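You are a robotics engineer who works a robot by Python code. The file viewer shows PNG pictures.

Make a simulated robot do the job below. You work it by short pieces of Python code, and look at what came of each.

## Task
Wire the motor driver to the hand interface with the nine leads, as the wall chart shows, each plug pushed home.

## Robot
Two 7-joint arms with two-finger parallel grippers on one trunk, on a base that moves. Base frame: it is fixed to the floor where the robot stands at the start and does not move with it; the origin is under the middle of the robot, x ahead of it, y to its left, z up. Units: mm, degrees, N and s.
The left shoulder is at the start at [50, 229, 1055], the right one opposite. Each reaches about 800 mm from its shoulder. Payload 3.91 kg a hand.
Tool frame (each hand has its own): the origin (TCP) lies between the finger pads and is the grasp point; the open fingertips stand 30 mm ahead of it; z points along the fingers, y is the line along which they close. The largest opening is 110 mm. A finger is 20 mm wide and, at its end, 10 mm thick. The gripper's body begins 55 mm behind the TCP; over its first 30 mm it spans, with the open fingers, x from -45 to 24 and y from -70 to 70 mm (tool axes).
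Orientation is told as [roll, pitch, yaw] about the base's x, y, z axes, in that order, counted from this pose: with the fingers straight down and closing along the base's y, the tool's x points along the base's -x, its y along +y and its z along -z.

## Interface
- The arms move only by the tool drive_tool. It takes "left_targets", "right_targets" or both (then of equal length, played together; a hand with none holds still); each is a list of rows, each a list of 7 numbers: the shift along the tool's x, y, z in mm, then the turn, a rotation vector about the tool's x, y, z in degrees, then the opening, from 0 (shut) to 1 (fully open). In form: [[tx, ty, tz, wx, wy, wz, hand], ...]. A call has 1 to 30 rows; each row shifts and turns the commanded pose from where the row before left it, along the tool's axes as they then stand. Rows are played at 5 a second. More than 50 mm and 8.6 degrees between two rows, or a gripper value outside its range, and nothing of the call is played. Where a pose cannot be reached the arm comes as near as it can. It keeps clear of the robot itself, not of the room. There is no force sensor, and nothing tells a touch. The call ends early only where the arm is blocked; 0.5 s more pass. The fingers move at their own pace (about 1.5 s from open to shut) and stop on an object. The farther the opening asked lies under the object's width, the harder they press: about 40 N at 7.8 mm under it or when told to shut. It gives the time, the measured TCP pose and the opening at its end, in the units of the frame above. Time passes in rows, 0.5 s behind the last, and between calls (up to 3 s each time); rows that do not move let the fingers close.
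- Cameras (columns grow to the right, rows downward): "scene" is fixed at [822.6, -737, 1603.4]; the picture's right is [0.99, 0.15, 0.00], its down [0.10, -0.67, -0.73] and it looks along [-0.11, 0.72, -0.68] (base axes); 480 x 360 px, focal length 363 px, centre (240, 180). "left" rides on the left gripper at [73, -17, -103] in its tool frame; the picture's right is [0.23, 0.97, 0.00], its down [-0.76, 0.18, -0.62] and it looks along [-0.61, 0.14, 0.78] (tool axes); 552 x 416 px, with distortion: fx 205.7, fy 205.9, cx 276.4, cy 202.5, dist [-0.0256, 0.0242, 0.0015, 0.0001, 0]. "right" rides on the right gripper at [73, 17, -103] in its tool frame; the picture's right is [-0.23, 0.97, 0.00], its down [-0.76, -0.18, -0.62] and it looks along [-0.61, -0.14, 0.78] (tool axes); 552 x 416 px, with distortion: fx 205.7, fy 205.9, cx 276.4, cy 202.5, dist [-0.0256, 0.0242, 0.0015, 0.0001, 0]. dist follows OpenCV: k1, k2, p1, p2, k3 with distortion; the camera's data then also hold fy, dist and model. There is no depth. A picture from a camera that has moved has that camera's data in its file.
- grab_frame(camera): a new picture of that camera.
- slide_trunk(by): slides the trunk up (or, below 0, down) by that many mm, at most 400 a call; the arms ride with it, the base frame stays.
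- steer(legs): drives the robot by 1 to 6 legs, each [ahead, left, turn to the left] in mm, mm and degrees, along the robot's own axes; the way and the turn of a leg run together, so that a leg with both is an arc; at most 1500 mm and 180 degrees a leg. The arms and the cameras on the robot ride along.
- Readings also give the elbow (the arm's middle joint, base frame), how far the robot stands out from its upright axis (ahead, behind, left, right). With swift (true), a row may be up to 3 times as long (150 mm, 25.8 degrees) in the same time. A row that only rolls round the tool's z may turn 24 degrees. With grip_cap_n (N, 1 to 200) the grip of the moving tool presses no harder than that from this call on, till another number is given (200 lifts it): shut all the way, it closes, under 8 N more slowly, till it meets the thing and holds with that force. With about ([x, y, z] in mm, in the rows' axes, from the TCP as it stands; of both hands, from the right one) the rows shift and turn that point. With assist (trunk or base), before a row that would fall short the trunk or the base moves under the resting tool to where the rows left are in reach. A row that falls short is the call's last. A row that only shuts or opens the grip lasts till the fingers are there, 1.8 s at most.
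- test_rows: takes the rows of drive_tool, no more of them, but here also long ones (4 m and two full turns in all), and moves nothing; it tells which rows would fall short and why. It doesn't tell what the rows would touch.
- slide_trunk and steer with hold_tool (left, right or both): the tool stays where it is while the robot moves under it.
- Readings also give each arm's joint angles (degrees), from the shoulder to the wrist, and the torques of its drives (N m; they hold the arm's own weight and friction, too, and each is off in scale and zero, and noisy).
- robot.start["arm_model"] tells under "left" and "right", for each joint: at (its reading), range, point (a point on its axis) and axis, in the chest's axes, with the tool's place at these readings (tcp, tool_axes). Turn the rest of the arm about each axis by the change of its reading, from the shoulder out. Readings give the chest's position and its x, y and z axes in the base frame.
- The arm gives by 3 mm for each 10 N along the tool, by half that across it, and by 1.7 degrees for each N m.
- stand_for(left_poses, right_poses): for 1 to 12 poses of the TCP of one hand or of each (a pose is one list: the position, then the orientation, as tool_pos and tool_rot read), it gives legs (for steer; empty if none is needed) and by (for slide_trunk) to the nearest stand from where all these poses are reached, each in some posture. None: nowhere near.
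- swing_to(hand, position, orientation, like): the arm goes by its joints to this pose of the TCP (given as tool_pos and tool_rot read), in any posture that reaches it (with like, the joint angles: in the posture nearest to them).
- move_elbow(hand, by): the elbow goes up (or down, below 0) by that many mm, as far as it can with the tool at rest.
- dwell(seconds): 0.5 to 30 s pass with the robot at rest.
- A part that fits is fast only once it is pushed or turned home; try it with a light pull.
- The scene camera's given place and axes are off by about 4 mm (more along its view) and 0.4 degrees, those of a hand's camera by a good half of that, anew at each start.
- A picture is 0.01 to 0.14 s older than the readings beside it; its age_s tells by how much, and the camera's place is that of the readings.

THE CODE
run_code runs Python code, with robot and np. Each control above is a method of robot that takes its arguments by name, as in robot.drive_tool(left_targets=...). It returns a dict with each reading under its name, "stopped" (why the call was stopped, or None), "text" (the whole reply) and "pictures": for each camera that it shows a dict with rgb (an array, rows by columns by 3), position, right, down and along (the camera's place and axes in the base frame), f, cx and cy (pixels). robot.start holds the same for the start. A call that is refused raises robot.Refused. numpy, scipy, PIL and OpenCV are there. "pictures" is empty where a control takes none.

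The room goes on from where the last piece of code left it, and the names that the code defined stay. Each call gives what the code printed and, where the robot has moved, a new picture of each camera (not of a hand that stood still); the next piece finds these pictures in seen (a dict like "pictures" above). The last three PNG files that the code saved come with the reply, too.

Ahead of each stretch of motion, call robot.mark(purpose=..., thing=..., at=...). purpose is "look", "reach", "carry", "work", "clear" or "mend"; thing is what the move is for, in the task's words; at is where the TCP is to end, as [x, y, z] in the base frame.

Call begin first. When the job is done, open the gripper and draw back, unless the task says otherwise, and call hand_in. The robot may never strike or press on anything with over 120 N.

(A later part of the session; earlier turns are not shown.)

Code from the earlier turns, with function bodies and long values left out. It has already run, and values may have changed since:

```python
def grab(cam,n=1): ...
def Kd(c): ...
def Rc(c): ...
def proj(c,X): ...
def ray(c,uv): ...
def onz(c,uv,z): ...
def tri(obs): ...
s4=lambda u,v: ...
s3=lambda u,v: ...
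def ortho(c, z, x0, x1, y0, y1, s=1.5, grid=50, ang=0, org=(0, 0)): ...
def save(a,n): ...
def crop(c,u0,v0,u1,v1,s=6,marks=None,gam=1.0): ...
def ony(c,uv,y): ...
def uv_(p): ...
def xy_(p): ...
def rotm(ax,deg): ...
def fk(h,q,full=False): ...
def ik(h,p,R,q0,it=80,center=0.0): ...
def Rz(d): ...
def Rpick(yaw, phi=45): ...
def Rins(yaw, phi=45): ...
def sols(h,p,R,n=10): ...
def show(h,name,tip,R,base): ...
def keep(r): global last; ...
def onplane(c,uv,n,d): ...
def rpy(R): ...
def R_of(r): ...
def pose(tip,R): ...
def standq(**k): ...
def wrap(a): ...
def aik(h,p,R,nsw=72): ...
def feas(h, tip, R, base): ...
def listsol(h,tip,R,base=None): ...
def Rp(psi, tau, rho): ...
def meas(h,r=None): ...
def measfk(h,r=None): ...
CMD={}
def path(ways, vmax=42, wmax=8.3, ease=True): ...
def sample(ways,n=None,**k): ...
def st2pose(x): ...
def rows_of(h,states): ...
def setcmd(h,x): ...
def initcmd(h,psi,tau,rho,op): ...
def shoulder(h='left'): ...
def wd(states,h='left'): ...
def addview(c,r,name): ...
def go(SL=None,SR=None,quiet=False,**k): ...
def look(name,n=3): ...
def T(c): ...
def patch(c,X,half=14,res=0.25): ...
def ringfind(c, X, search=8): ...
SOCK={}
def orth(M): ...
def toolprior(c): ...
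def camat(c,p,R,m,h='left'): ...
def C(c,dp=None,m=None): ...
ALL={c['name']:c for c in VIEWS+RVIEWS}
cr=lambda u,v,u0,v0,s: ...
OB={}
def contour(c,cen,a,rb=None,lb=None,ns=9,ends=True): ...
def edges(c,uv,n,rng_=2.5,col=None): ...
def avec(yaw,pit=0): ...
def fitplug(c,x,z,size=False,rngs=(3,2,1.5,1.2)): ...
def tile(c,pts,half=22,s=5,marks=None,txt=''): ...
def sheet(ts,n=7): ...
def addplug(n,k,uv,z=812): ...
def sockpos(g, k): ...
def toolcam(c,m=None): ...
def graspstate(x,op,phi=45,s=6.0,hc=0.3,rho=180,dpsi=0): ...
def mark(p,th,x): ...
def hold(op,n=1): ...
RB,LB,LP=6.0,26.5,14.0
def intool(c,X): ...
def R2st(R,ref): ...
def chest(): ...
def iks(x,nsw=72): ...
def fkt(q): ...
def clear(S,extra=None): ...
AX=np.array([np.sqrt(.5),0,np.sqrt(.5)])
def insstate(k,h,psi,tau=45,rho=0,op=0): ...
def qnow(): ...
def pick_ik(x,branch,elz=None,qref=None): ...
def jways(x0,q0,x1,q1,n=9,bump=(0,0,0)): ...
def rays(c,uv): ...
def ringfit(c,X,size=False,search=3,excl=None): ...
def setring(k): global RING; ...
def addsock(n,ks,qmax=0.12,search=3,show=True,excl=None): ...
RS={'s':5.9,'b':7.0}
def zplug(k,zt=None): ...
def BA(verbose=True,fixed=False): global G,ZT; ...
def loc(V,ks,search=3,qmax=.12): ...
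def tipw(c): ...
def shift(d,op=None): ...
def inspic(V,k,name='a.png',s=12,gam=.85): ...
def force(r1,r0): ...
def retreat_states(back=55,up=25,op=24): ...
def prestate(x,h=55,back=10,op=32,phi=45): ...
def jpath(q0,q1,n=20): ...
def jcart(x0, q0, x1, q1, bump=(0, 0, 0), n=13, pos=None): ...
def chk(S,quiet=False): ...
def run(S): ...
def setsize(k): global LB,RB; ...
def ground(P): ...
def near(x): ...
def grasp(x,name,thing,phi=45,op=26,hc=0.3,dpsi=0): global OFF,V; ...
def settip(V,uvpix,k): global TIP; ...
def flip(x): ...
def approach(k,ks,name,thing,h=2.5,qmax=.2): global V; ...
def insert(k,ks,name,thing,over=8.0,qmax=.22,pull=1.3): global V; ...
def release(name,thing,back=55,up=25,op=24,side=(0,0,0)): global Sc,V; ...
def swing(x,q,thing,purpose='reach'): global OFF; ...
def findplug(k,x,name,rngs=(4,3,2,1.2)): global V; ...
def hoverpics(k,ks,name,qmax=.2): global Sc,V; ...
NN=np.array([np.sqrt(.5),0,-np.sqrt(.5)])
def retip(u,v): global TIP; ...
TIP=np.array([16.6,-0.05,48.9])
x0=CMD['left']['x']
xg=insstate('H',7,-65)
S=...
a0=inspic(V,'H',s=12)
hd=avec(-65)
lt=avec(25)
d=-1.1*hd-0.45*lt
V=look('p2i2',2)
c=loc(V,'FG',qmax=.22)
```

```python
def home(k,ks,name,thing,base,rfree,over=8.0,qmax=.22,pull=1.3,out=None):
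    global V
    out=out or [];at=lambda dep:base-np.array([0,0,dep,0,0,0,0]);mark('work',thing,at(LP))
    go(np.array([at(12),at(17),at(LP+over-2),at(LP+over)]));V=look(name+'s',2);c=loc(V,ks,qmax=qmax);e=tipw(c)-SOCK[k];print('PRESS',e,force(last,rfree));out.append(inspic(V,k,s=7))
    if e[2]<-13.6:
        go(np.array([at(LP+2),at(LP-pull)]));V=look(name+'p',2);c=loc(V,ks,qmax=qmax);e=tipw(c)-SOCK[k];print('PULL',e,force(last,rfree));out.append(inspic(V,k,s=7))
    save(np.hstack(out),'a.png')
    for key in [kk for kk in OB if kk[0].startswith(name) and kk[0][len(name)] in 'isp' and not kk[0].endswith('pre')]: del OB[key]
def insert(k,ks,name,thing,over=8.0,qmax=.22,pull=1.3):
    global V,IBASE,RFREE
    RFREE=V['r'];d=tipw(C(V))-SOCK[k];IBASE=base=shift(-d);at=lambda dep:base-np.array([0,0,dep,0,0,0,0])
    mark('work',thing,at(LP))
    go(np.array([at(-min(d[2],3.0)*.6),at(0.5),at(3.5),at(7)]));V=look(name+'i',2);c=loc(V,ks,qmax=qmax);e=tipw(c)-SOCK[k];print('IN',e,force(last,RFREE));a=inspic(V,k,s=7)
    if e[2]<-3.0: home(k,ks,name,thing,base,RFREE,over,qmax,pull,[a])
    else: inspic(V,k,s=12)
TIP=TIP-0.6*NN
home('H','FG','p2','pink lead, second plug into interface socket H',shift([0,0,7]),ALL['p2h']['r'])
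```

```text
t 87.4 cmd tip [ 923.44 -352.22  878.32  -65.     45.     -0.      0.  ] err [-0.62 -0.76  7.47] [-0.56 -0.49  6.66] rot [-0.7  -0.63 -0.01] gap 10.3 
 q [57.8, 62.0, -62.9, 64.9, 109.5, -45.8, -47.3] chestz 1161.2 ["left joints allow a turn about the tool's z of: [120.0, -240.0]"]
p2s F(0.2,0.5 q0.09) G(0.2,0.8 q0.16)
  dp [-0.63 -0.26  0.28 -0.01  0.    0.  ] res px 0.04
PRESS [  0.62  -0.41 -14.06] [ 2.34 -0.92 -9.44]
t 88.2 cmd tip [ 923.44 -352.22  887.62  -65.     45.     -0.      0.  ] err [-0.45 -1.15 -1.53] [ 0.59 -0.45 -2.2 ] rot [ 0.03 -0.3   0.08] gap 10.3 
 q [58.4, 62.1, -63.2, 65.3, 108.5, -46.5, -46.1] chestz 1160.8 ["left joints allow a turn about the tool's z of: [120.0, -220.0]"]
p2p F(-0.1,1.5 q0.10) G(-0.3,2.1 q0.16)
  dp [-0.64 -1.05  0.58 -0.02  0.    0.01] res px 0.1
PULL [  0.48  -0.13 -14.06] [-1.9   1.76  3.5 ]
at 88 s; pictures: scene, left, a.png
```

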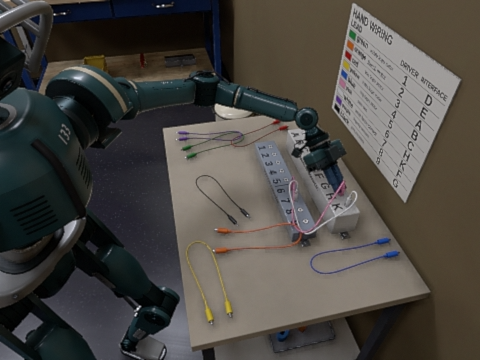

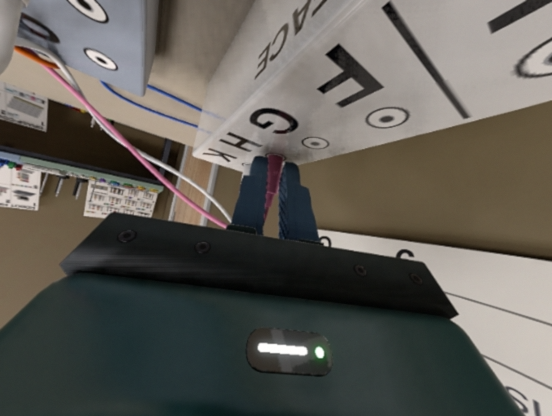

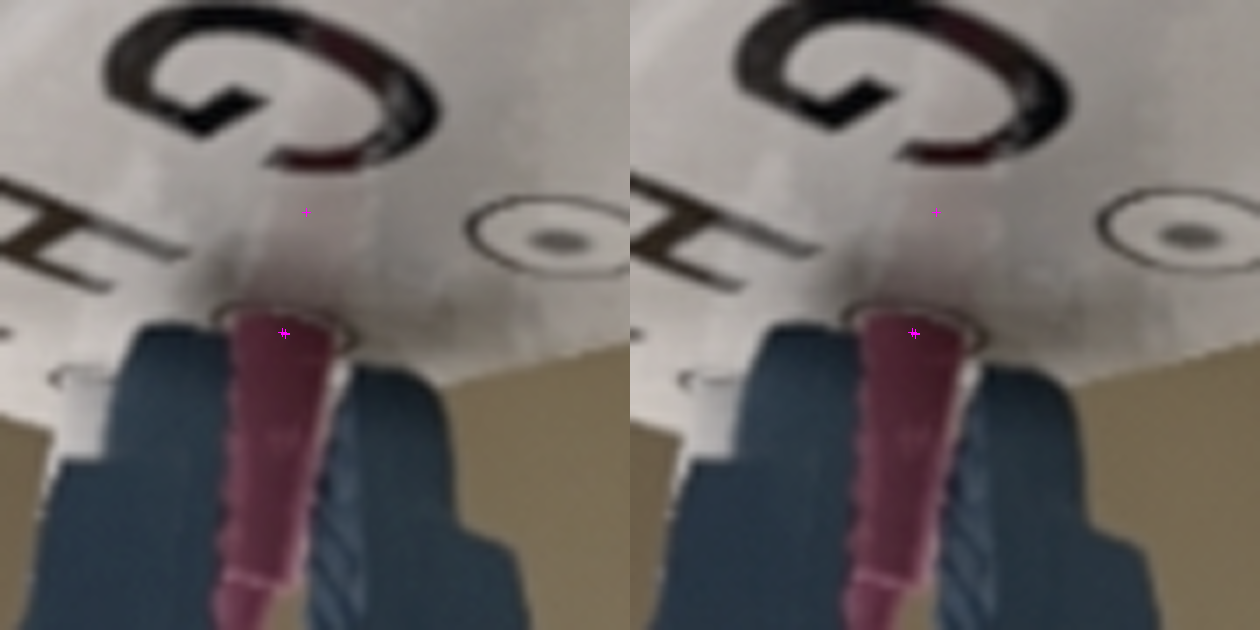

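```python
release('p2r','pink lead, second plug',55,35)
Sc=grab('scene',6);cs=C(Sc);save(crop(Sc,205,165,365,270,9),'a.png')
setsize('o')
for u in [(372,724),(366,845)]:
    X=onz(cs,cr(*u,160,110,6),808);print(fitplug(cs,[X[0],X[1],165],zplug('o'),False,(1.5,1)))
X=onz(cs,cr(372,724,160,110,6),808);x=fitplug(cs,[X[0],X[1],165],zplug('o'),False,(1.5,1))[0]
xp=prestate(x,h=60);o=iks(xp,36);print(np.round(o).astype(int))
```

```text
t 90.5 cmd tip [ 907.01 -316.97  961.51  -65.     45.     -0.     32.  ] err [ 0.29 -0.66  1.28] [ 0.16 -0.66  1.46] rot [-0.15 -0.15  0.07] gap 34.5 
 q [62.7, 71.7, -61.6, 74.8, 109.1, -52.6, -40.9] chestz 1164.5 ["left joints allow a turn about the tool's z of: [130.0, -210.0]"]
(array([ 587.82, -351.94,  162.37]), np.float64(0.08305214870400227), np.float64(28.823385593696045))
(array([ 570.68, -416.44,  170.61]), np.float64(0.07756780648447792), np.float64(28.765190252078547))
[[  64   49  -78   86  -70  109 -125  248  451  -90    6]
 [  75   50  -93   86  -64  103 -128  257  453  -58   12]
 [  85   49 -108   86  -57   97 -131  268  449  -26   18]
 [  94   46 -122   86  -50   91 -135  279  439    4   24]
 [ 101   41 -135   86  -43   86 -140  290  424   32   12]
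 [ 107   36 -145   86  -35   82 -146  300  404   57    2]
 [  64   49  -78   86  110 -109   55  248  451  -90    6]
 [  75   50  -93   86  116 -103   52  257  453  -58   12]
 [  85   49 -108   86  123  -97   49  268  449  -26   18]
 [  94   46 -122   86  130  -91   45  279  439    4   24]
 [ 101   41 -135   86  137  -86   40  290  424   32   12]
 [ 107   36 -145   86  145  -82   34  300  404   57    2]]
at 91 s; pictures: scene, left, b.png, a.png
```

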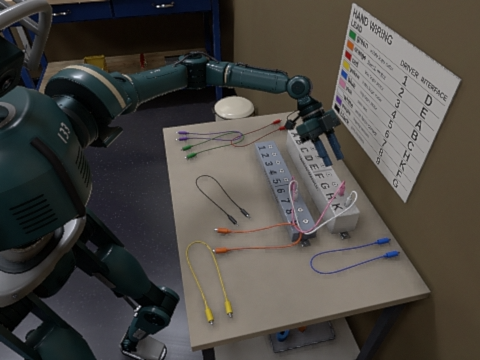

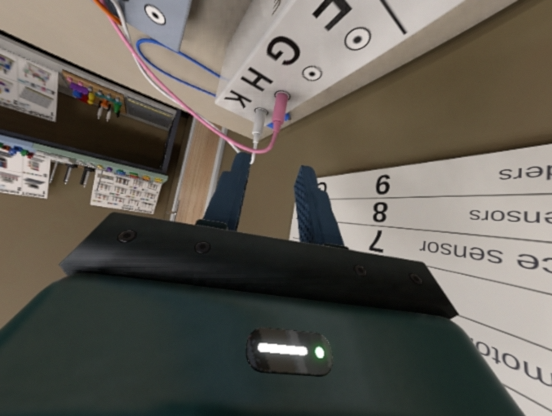

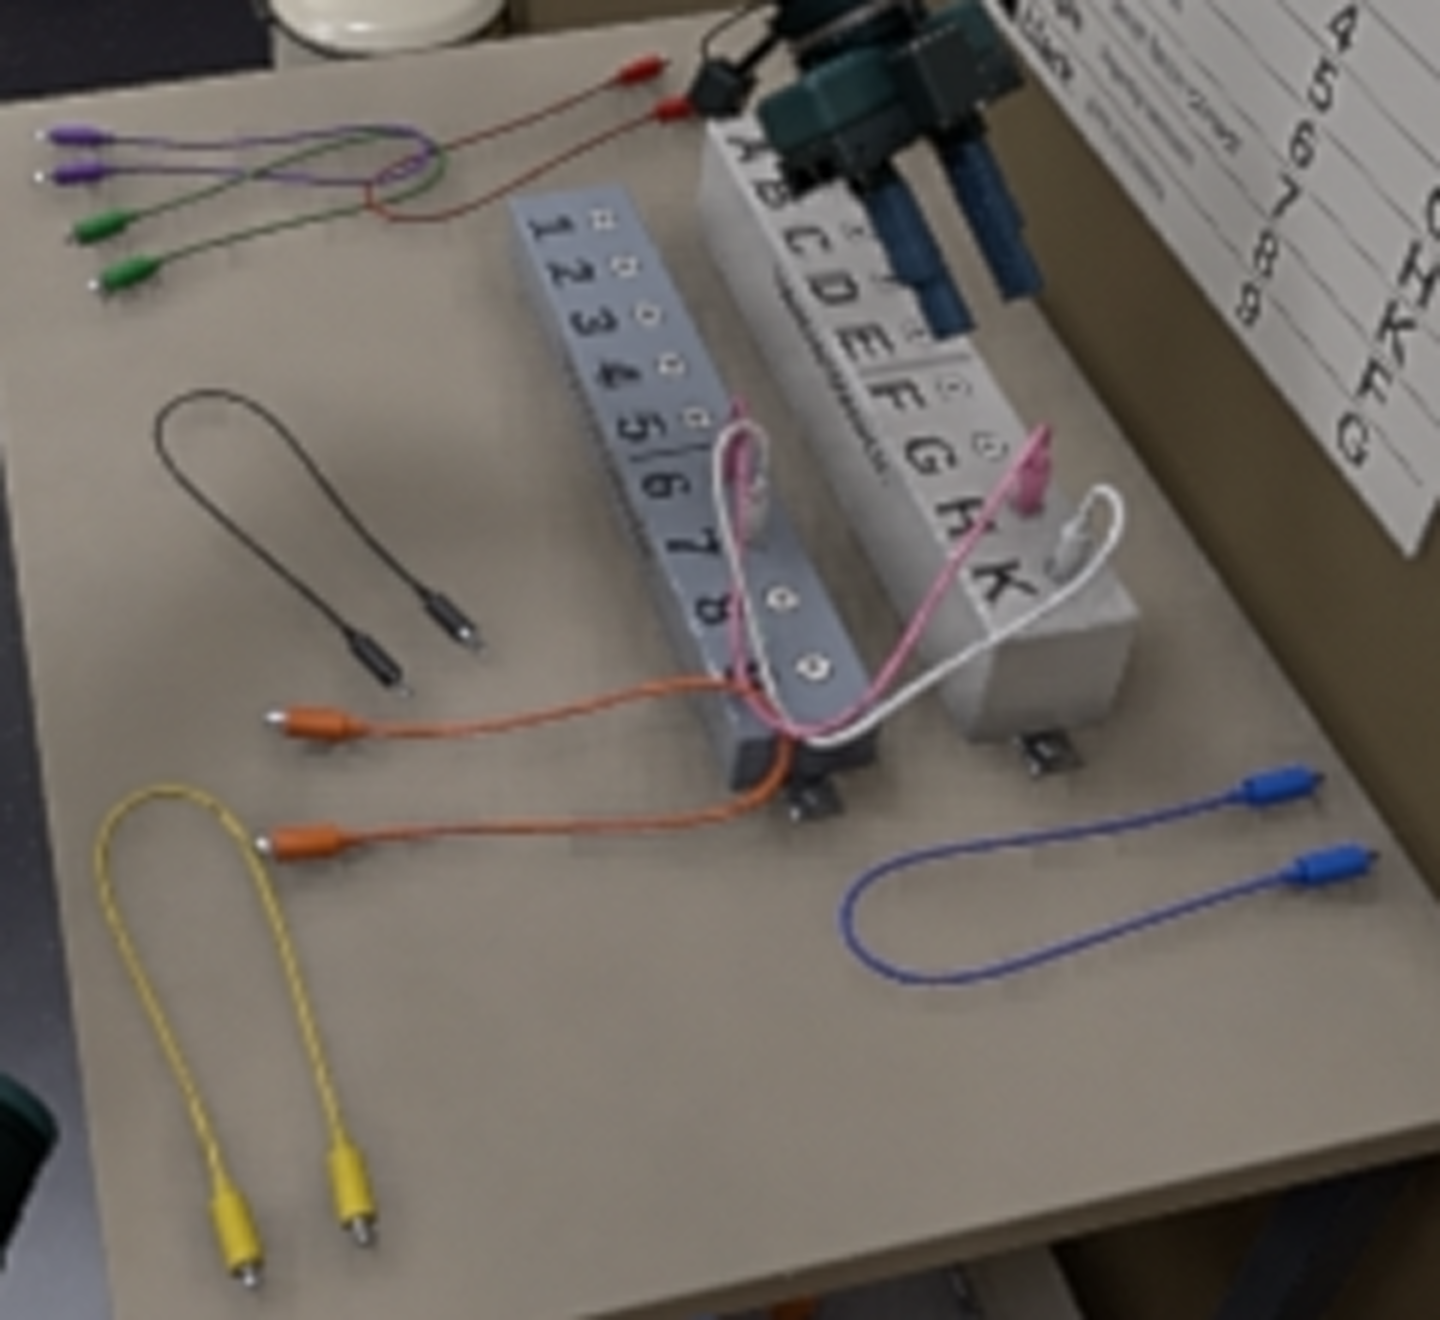

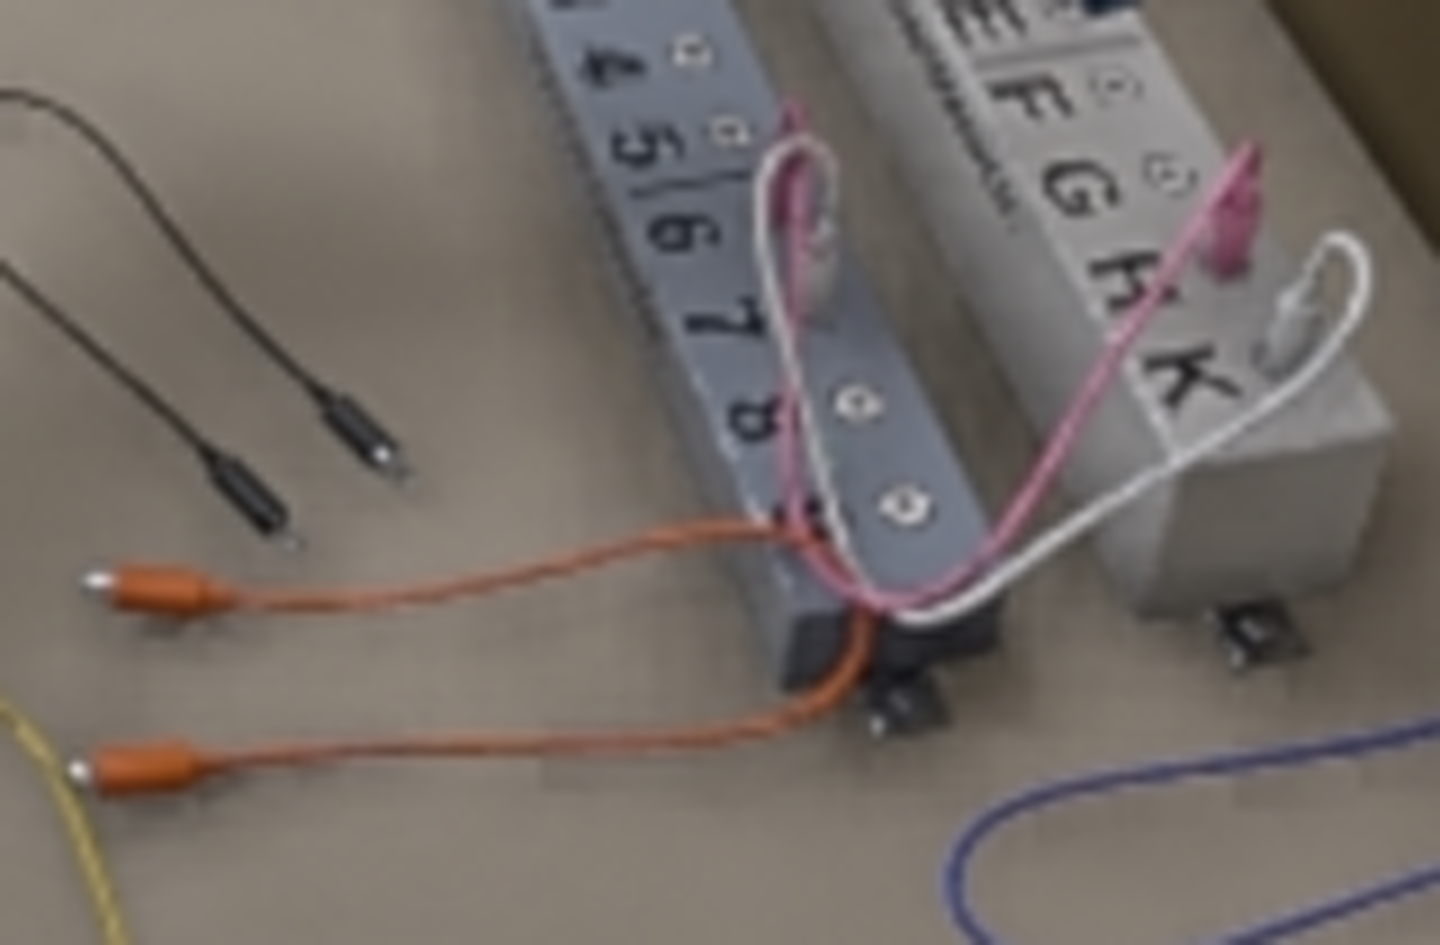

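```python
OFF=np.array([0,-.3,0.5]);xp=near(flip(prestate(x,h=55)));x0=CMD['left']['x'];print(xp)
S=sample([x0,[770,-335,975,-45,5,0,34],[650,-355,915,-25,-32,0,34],xp]);print(clear(S))
if chk(S):
    mark('reach','orange lead, first plug',xp);run(S);x=findplug('o',x,'o1pre',(4,3,2,1.2))
```

```text
[ 596.33 -354.35  862.78  -17.63  -45.     -0.     32.  ]
[86, 101, 129, 131, 132, 133, 129, 157, 143, 127, 109, 84, 54]
13 rows; every row is in reach
t 93.8 cmd tip [ 596.33 -354.35  862.78  -17.63  -45.     -0.     32.  ] err [ 0.46 -0.35  1.81] [ 0.44 -0.34  0.63] rot [ 0.24 -0.18 -0.15] gap 32.0 
 q [70.6, 49.6, -87.9, 86.0, 113.5, -104.7, 53.1] chestz 1164.1 ["left joints allow a turn about the tool's z of: [220.0, -120.0]"]
[ 588.05 -351.53  159.89] 0.11038979649563851 sized [ 587.86 -351.47  159.72    6.62   26.44] 0.049943622474250854 off [ 0.16 -0.31  0.81]
at 94 s; pictures: scene, left, a.png
```

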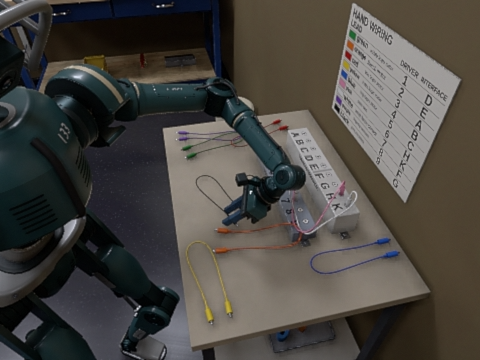

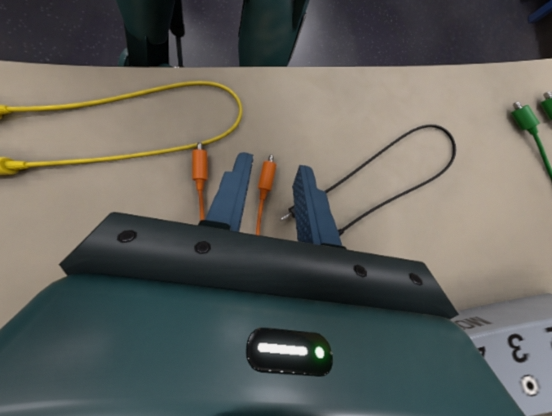

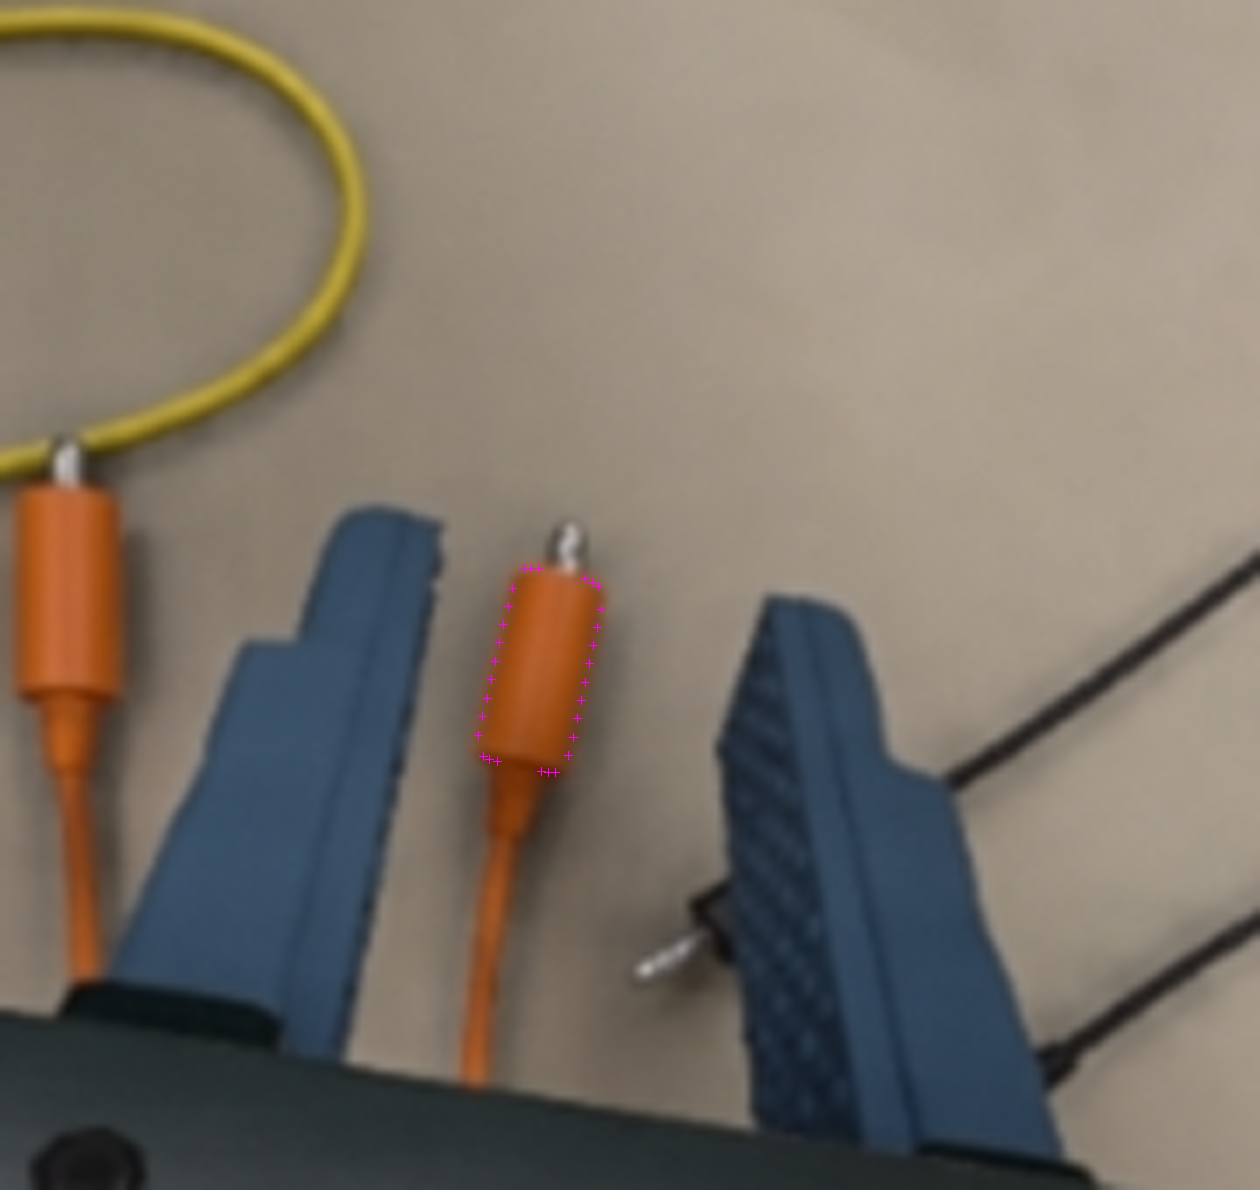

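```python
def near(x):
    x=np.array(x,float);x0=CMD['left']['x']
    if x[4]*x0[4]<0 and abs(wrap(x[3]-x0[3]))>90: x=flip(x)
    x[3]=x0[3]+wrap(x[3]-x0[3]);x[5]=x0[5]+wrap(x[5]-x0[5]);return x
c=C(V);LPB=(onz(c,cr(571,520,190,80,7),zplug('o'))-np.r_[x[:2],zplug('o')])@avec(x[2]);print('centre to tip',LPB)
LP=10.;TIP=np.array([18.3,0,49.3])-4*AX+1.1*NN
grasp(x,'o1g','orange lead, first plug',op=28)
```

```text
centre to tip 23.220504756568246
5 rows; every row is in reach
t 95.6 cmd tip [ 586.69 -350.79  807.46  -20.28  -45.     -0.      0.  ] err [-0.7  -0.61  1.42] [-0.12 -0.62  0.41] rot [ 0.2  -0.07 -0.23] gap 11.8 
 q [65.2, 46.6, -89.7, 82.6, 108.6, -100.7, 48.1] chestz 1164.1 ["left joints allow a turn about the tool's z of: [220.0, -130.0]"]
off [ 0.09 -0.21  0.73]
at 96 s; pictures: scene, left, a.png
```

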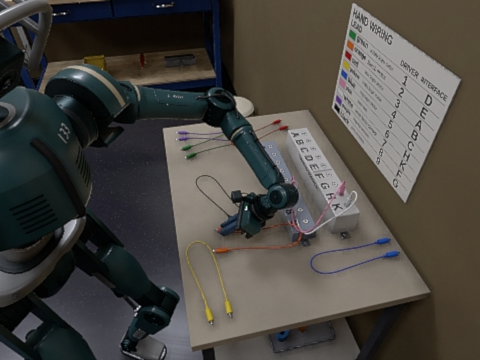

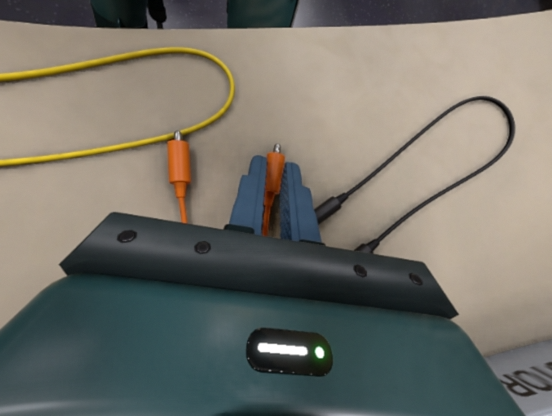

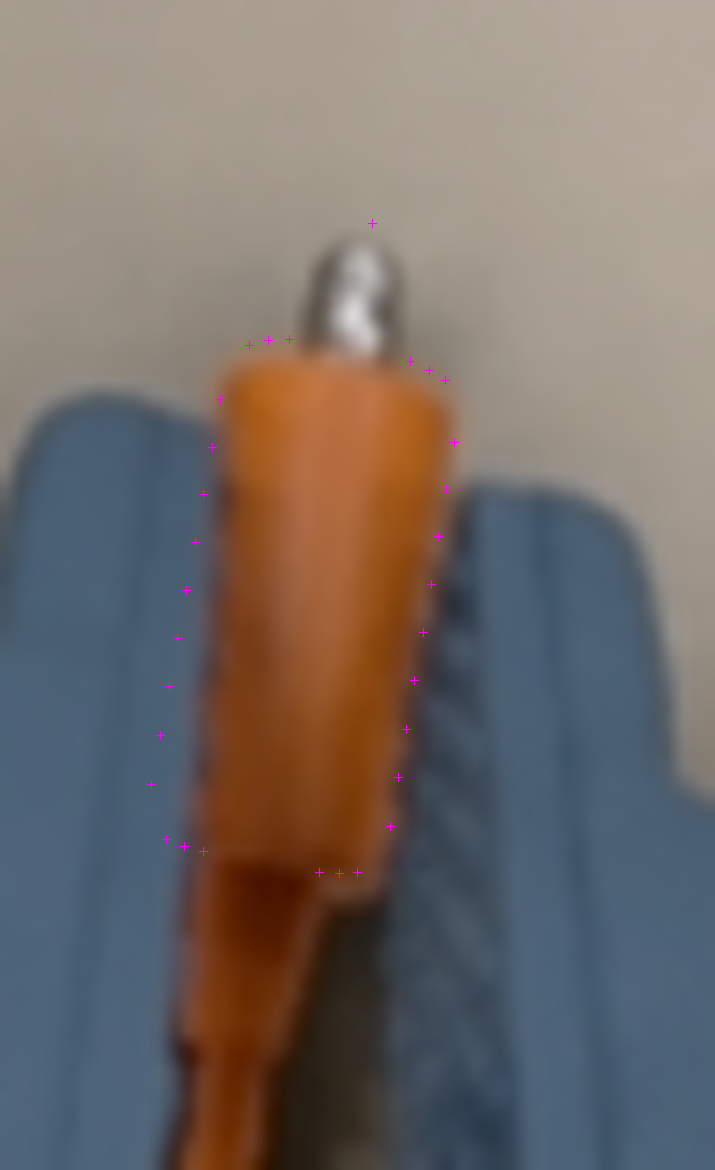

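```python
RS['b']=6.7
settip(V,cr(364,238,250,125,13),'o');print(NN@TIP,AX@TIP)
x0=CMD['left']['x']
S=sample([x0,x0+[12,-4,50,0,3,0,0],[670,-405,1000,-22,-20,0,0],[725,-435,1150,-25,10,0,0]],vmax=30);print(clear(S,TIP),wd(S))
S2_=sample([S[-1],[735,-440,1330,-25,35,0,0]]);print(wd(S2_))
if chk(np.vstack([S,S2_])):
    mark('carry','orange lead, first plug, out of the pink loop',S[-1]);run(S);Sc=grab('scene',1);save(crop(Sc,170,40,400,300,5),'b.png')
```

```text
TIP [15.16 -0.2  45.98]
-21.793289288975885 43.23360421404713
[27, 55, 81, 106, 130, 152, 175, 200, 225, 250, 276, 303, 330] [474 466 462 460 460 461 462 462 462 461 461 459 458]
[458 461 466 473 481]
18 rows; every row is in reach
t 98.8 cmd tip [ 725. -435. 1150.  -25.   10.    0.    0.] err [-0.94 -0.59  1.56] [-0.28 -0.31  0.01] rot [-0.08 -0.18 -0.2 ] gap 13.0 
 q [111.2, 46.4, -82.5, 90.6, 97.2, -106.2, 52.8] chestz 1163.0 ["left joints allow a turn about the tool's z of: [220.0, -120.0]"]
at 99 s; pictures: scene, left, b.png
```

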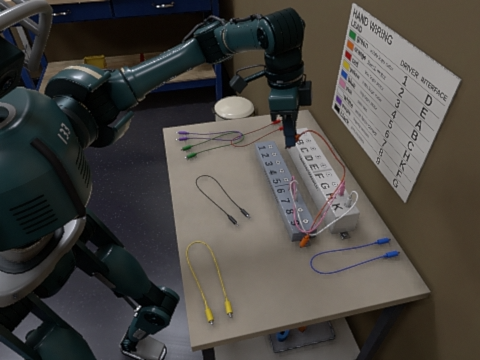

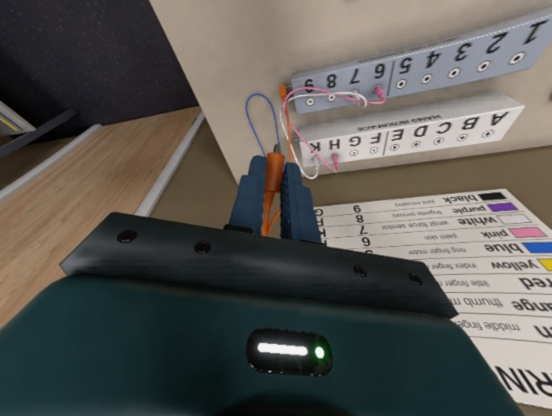

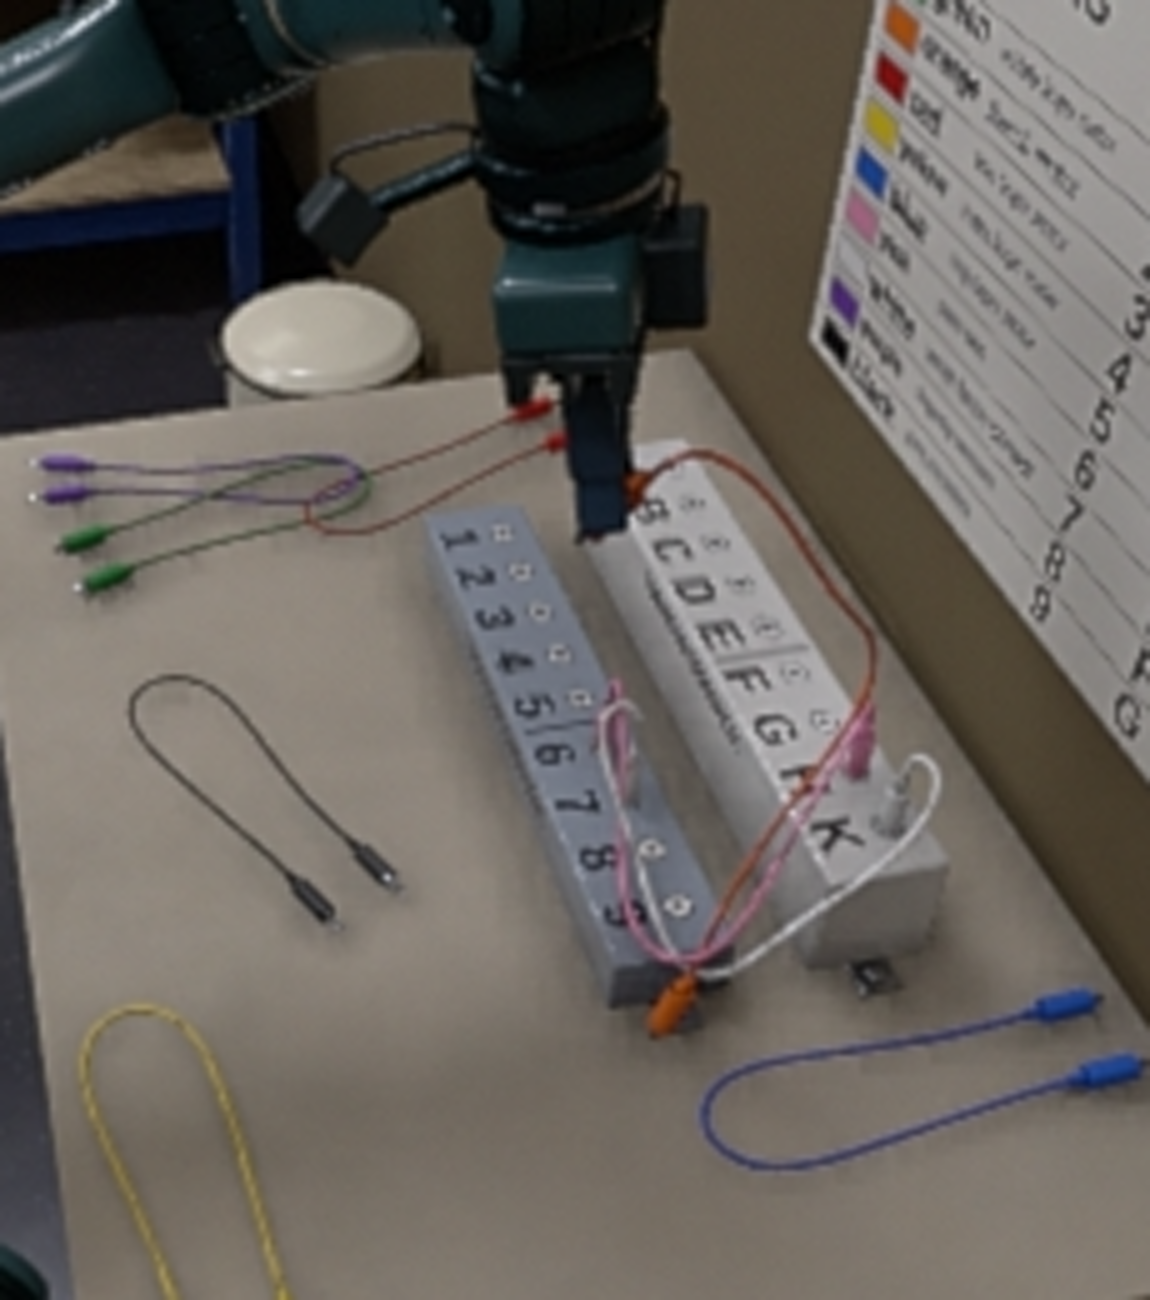

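```python
V=look('o1up',2);a0=crop(V,235,70,345,200,8)
x0=CMD['left']['x'];S=sample([x0,[730,-440,1285,-27,28,0,0]],vmax=18)
if chk(S):
    run(S);V=look('o1up2',1);Sc=grab('scene',1);save(crop(Sc,170,0,400,280,5),'b.png');save(np.hstack([a0,crop(V,235,20,345,150,8)]),'a.png')
```

```text
8 rows; every row is in reach
t 100.9 cmd tip [ 730. -440. 1285.  -27.   28.    0.    0.] err [-0.61  1.    1.71] [-0.43  0.54  1.53] rot [-0.17 -0.14 -0.15] gap 13.0 
 q [127.0, 43.4, -82.4, 86.1, 93.8, -105.8, 48.2] chestz 1163.4 ["left joints allow a turn about the tool's z of: [220.0, -120.0]"]
at 101 s; pictures: scene, left, b.png, a.png
```

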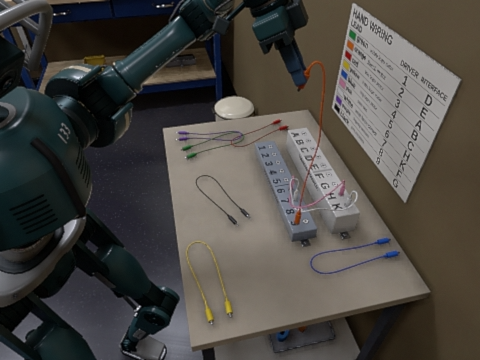

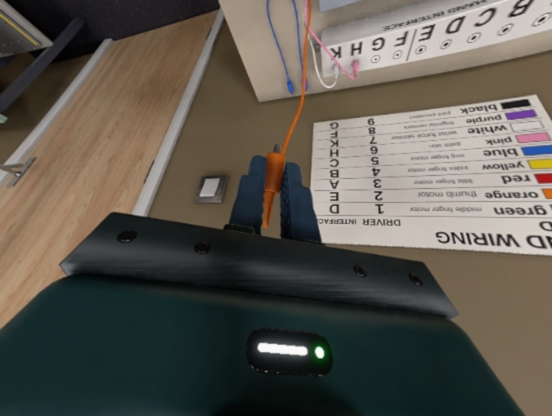

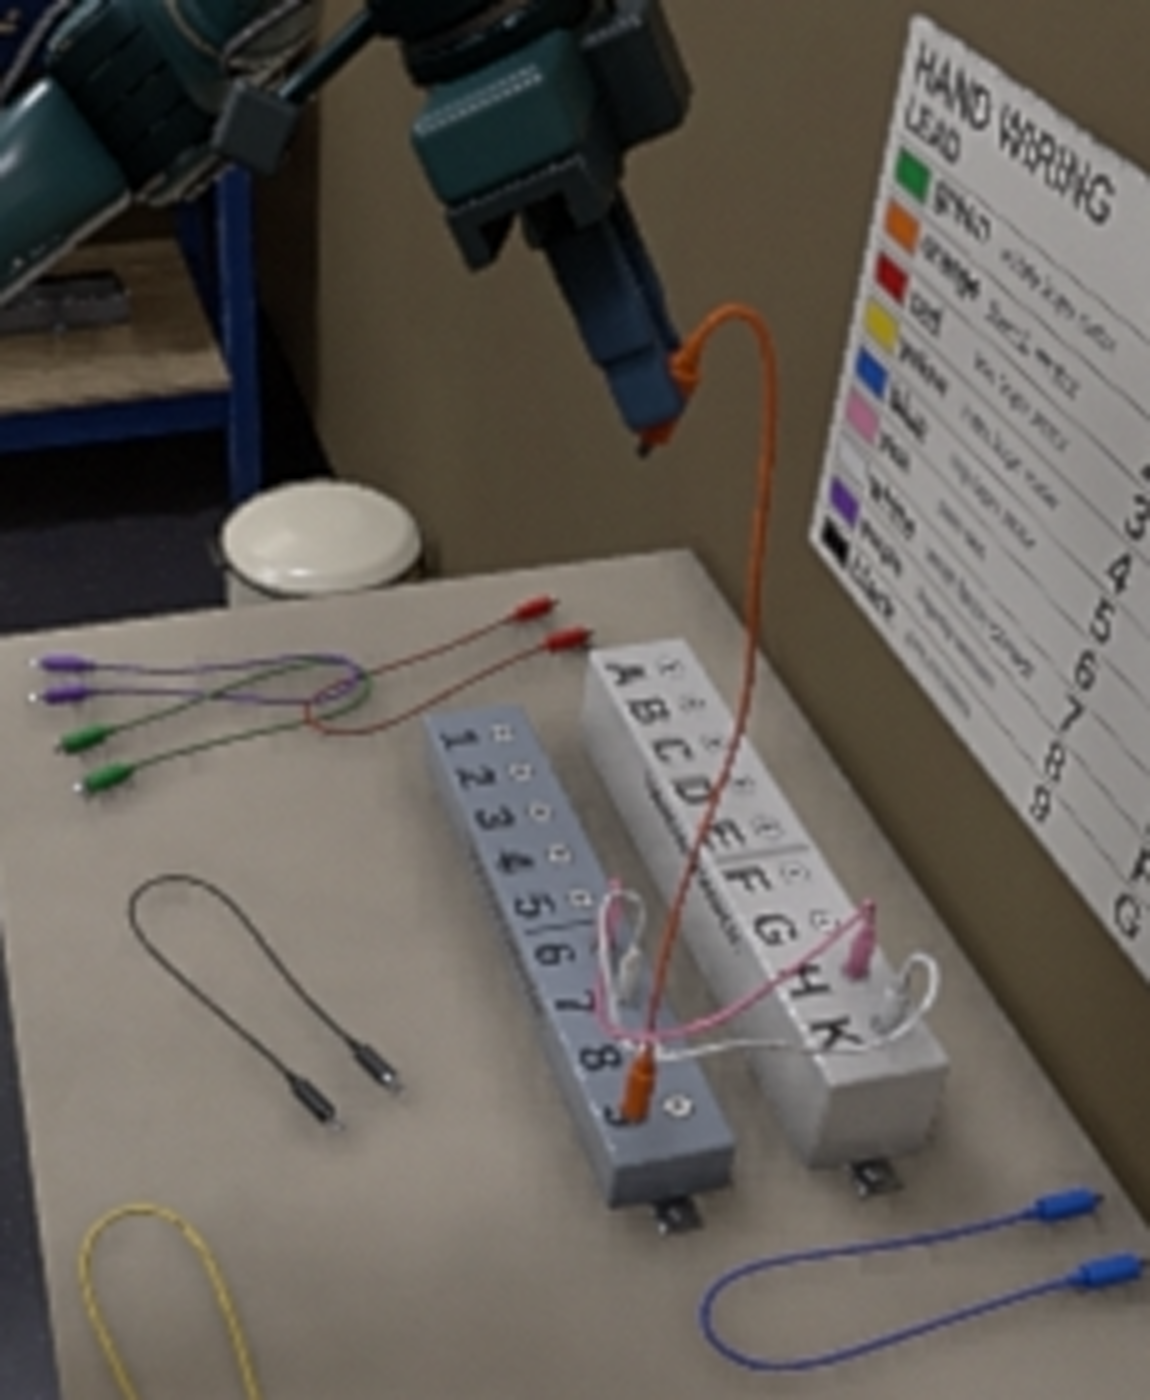

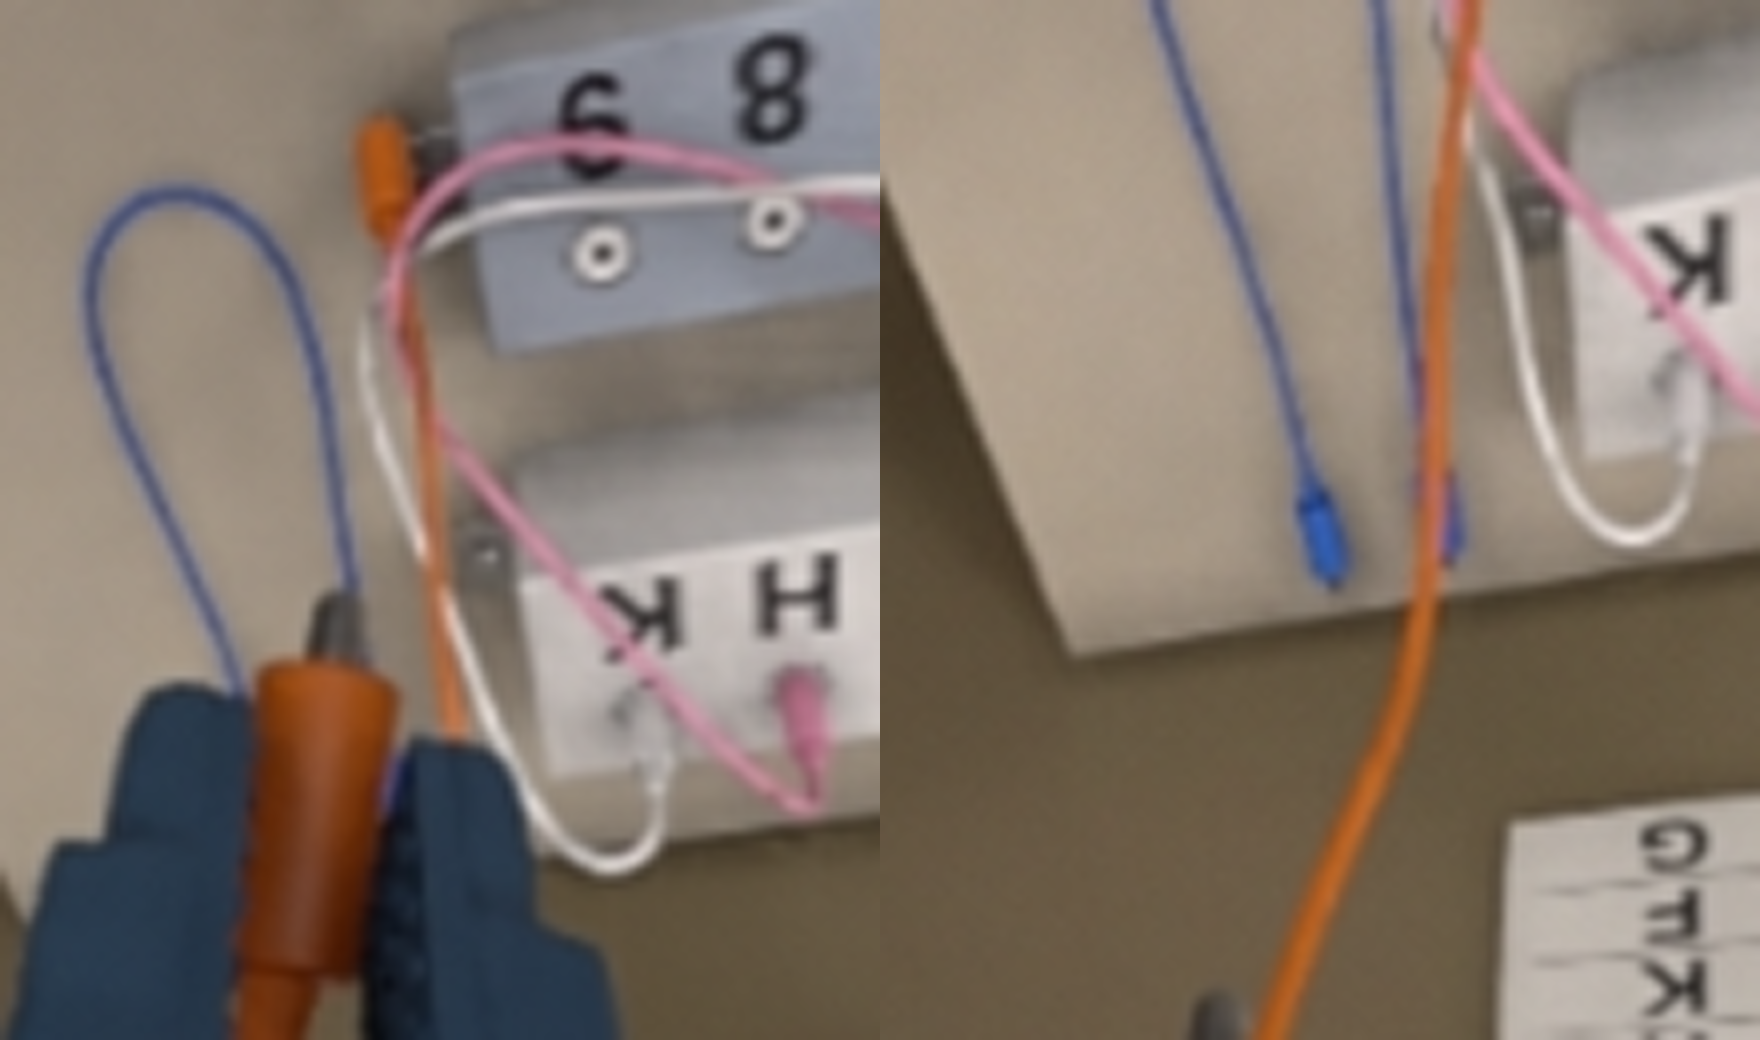

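```python
rf=last
x0=CMD['left']['x'];S=sample([x0,[765,-340,1325,-30,32,0,0]],vmax=18)
if chk(S):
    run(S);Sc=grab('scene',1);Sc=grab('scene',1);save(crop(Sc,230,0,400,270,5),'b.png')
```

```text
7 rows; every row is in reach
t 102.9 cmd tip [ 765. -340. 1325.  -30.   32.    0.    0.] err [-0.31  0.5   0.46] [-0.22 -0.08 -0.16] rot [ 0.15 -0.08  0.11] gap 13.0 
 q [131.5, 54.4, -80.3, 82.7, 92.1, -108.8, 31.1] chestz 1162.6 ["left joints allow a turn about the tool's z of: [200.0, -140.0]"]
at 104 s; pictures: scene, left, b.png
```

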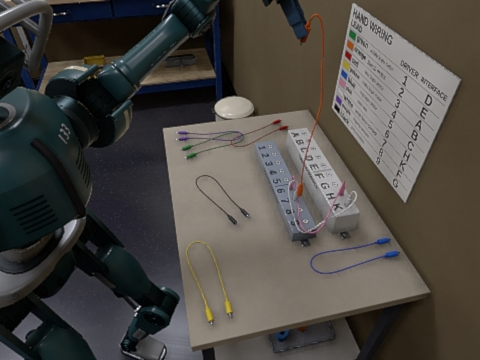

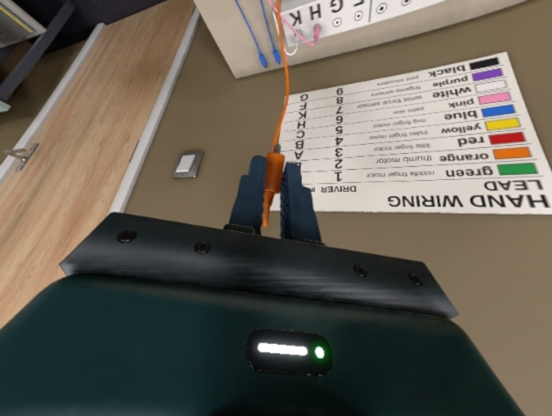

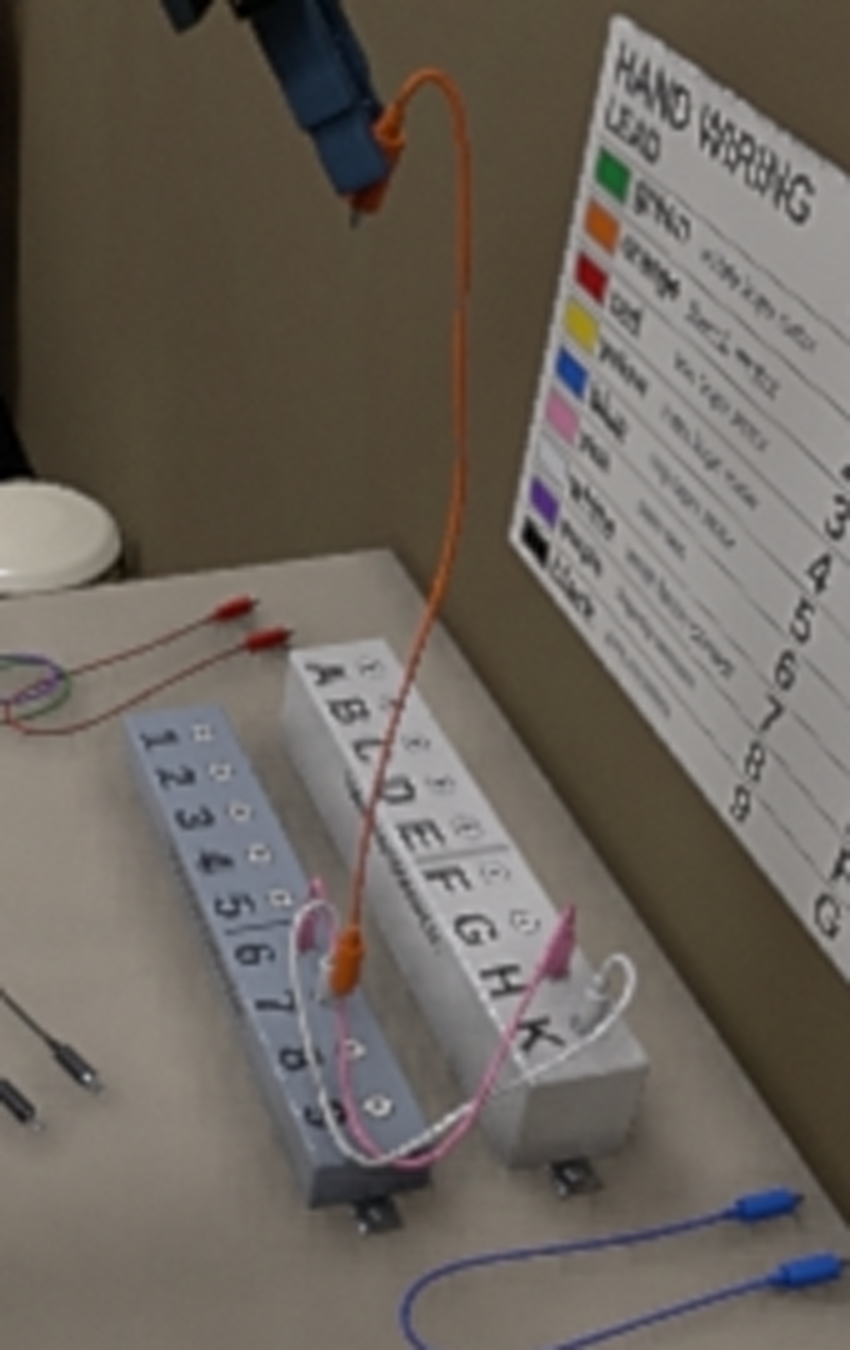

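```python
cs=C(Sc)
def onv(c,uv,v): return onplane(c,uv,np.array([0,1.,0]),v)
for v in(-350,-370,-390): print(onv(cs,cr(340,1000,230,0,5),v))
V=look('o1free',1);print(tri([(cs,cr(460,500,230,0,5)),(C(V),(287,90))]))
x0=CMD['left']['x'];S=sample([x0,[670,-200,1300,-38,40,0,0],[590,-45,1240,-45,45,0,0]],vmax=26)
S=np.vstack([S[:-1],0.35*S[-2]+0.65*S[-1],S[-1]]);print(wd(S))
if chk(S):
    mark('carry','orange lead, first plug to driver socket 2',insstate('2',6,-45));run(S);Sc=grab('scene',1);Sc=grab('scene',1);save(crop(Sc,140,0,380,260,5),'b.png')
```

```text
[ 799.8 -350.   877.1]
[ 790.1  -370.    899.66]
[ 780.41 -390.    922.23]
(array([ 814.15, -357.92, 1187.33]), [array([-0.8,  0.6]), array([0.2, 1.8])])
[466 449 433 420 407 398 390 385 381 379 379 381 384 388 390]
15 rows; left hand would fall short: row 9, 10, 11, 12, 13, 14 (row 9: joint 1, 6 at its end (1 is at the shoulder); short by 28.0 mm and 1.0 degrees; another posture of the arm reaches the last pose; with assist the robot looks for a place from which the rows are in r
at 107 s; pictures: scene
```

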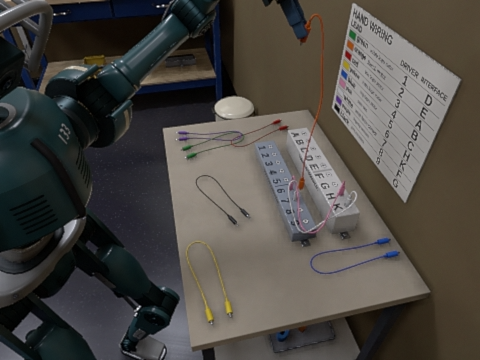

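```python
for pos in [(590,-45,1245),(620,-60,1245)]:
  for psi,tau in [(-45,45),(-20,45),(0,45),(20,45),(-20,55),(0,55),(-45,55)]:
    o=iks(np.array([*pos,psi,tau,0,0]),72);o=o[o[:,5]<0]
    print(pos,psi,tau,np.round(o[o[:,-1].argmax()]).astype(int) if len(o) else None)
for psi,tau in [(-10,50),(0,50),(10,50)]:
    S=sample([x0,[680,-215,1295,(psi-30)/2,45,0,0],[585,-75,1245,psi,tau,0,0]],vmax=26);print(psi,tau);chk(S)
```

```text
(590, -45, 1245) -45 45 [  93  133  -40  107  129  -98  -19 -152  465    5   14]
(590, -45, 1245) -20 45 [  97  132  -35  119  115  -99    9 -150  467   -8   15]
(590, -45, 1245) 0 45 [  92  131  -29  127  105 -102   32 -147  469   10   13]
(590, -45, 1245) 20 45 [  79  134  -21  132  100 -103   55 -150  459   60   12]
(590, -45, 1245) -20 55 [ 114  130  -41  124  110  -99   10 -130  474  -63   16]
(590, -45, 1245) 0 55 [ 107  129  -34  133   99 -102   32 -133  477  -40   11]
(590, -45, 1245) -45 55 [ 112  129  -46  110  125 -100  -16 -128  478  -56   15]
(620, -60, 1245) -45 45 [  93  127  -41  107  125  -97  -16 -126  485    6   18]
(620, -60, 1245) -20 45 [  92  130  -36  119  113  -94   11 -139  475    9   17]
(620, -60, 1245) 0 45 [  85  129  -29  126  103  -96   35 -138  474   32   18]
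(620, -60, 1245) 20 45 [  72  129  -20  130   96 -101   59 -125  474   76   14]
(620, -60, 1245) -20 55 [ 111  127  -44  124  106  -95   12 -120  484  -50   20]
(620, -60, 1245) 0 55 [ 106  123  -38  133   93 -101   36 -108  495  -30   11]
(620, -60, 1245) -45 55 [ 110  126  -49  110  123  -95  -15 -116  488  -46   20]
-10 50
13 rows; left hand would fall short: row 8, 9, 10, 11, 12, 13 (row 8: joint 1, 6 at its end (1 is at the shoulder); short by 8.0 mm and 0.0 degrees; another posture of the arm reaches the last pose; with assist the robot looks for a place from which the rows are in rea
0 50
13 rows; left hand would fall short: row 8, 9, 10, 11, 12, 13 (row 8: joint 1, 6 at its end (1 is at the shoulder); short by 18.0 mm and 2.0 degrees; another posture of the arm reaches the last pose; with assist the robot looks for a place from which the rows are in re
10 50
13 rows; left hand would fall short: row 8, 9, 10, 11, 12, 13 (row 8: joint 1, 6 at its end (1 is at the shoulder); short by 27.0 mm and 3.0 degrees; another posture of the arm reaches the last pose; with assist the robot looks for a place from which the rows are in re
at 107 s; pictures: scene
```

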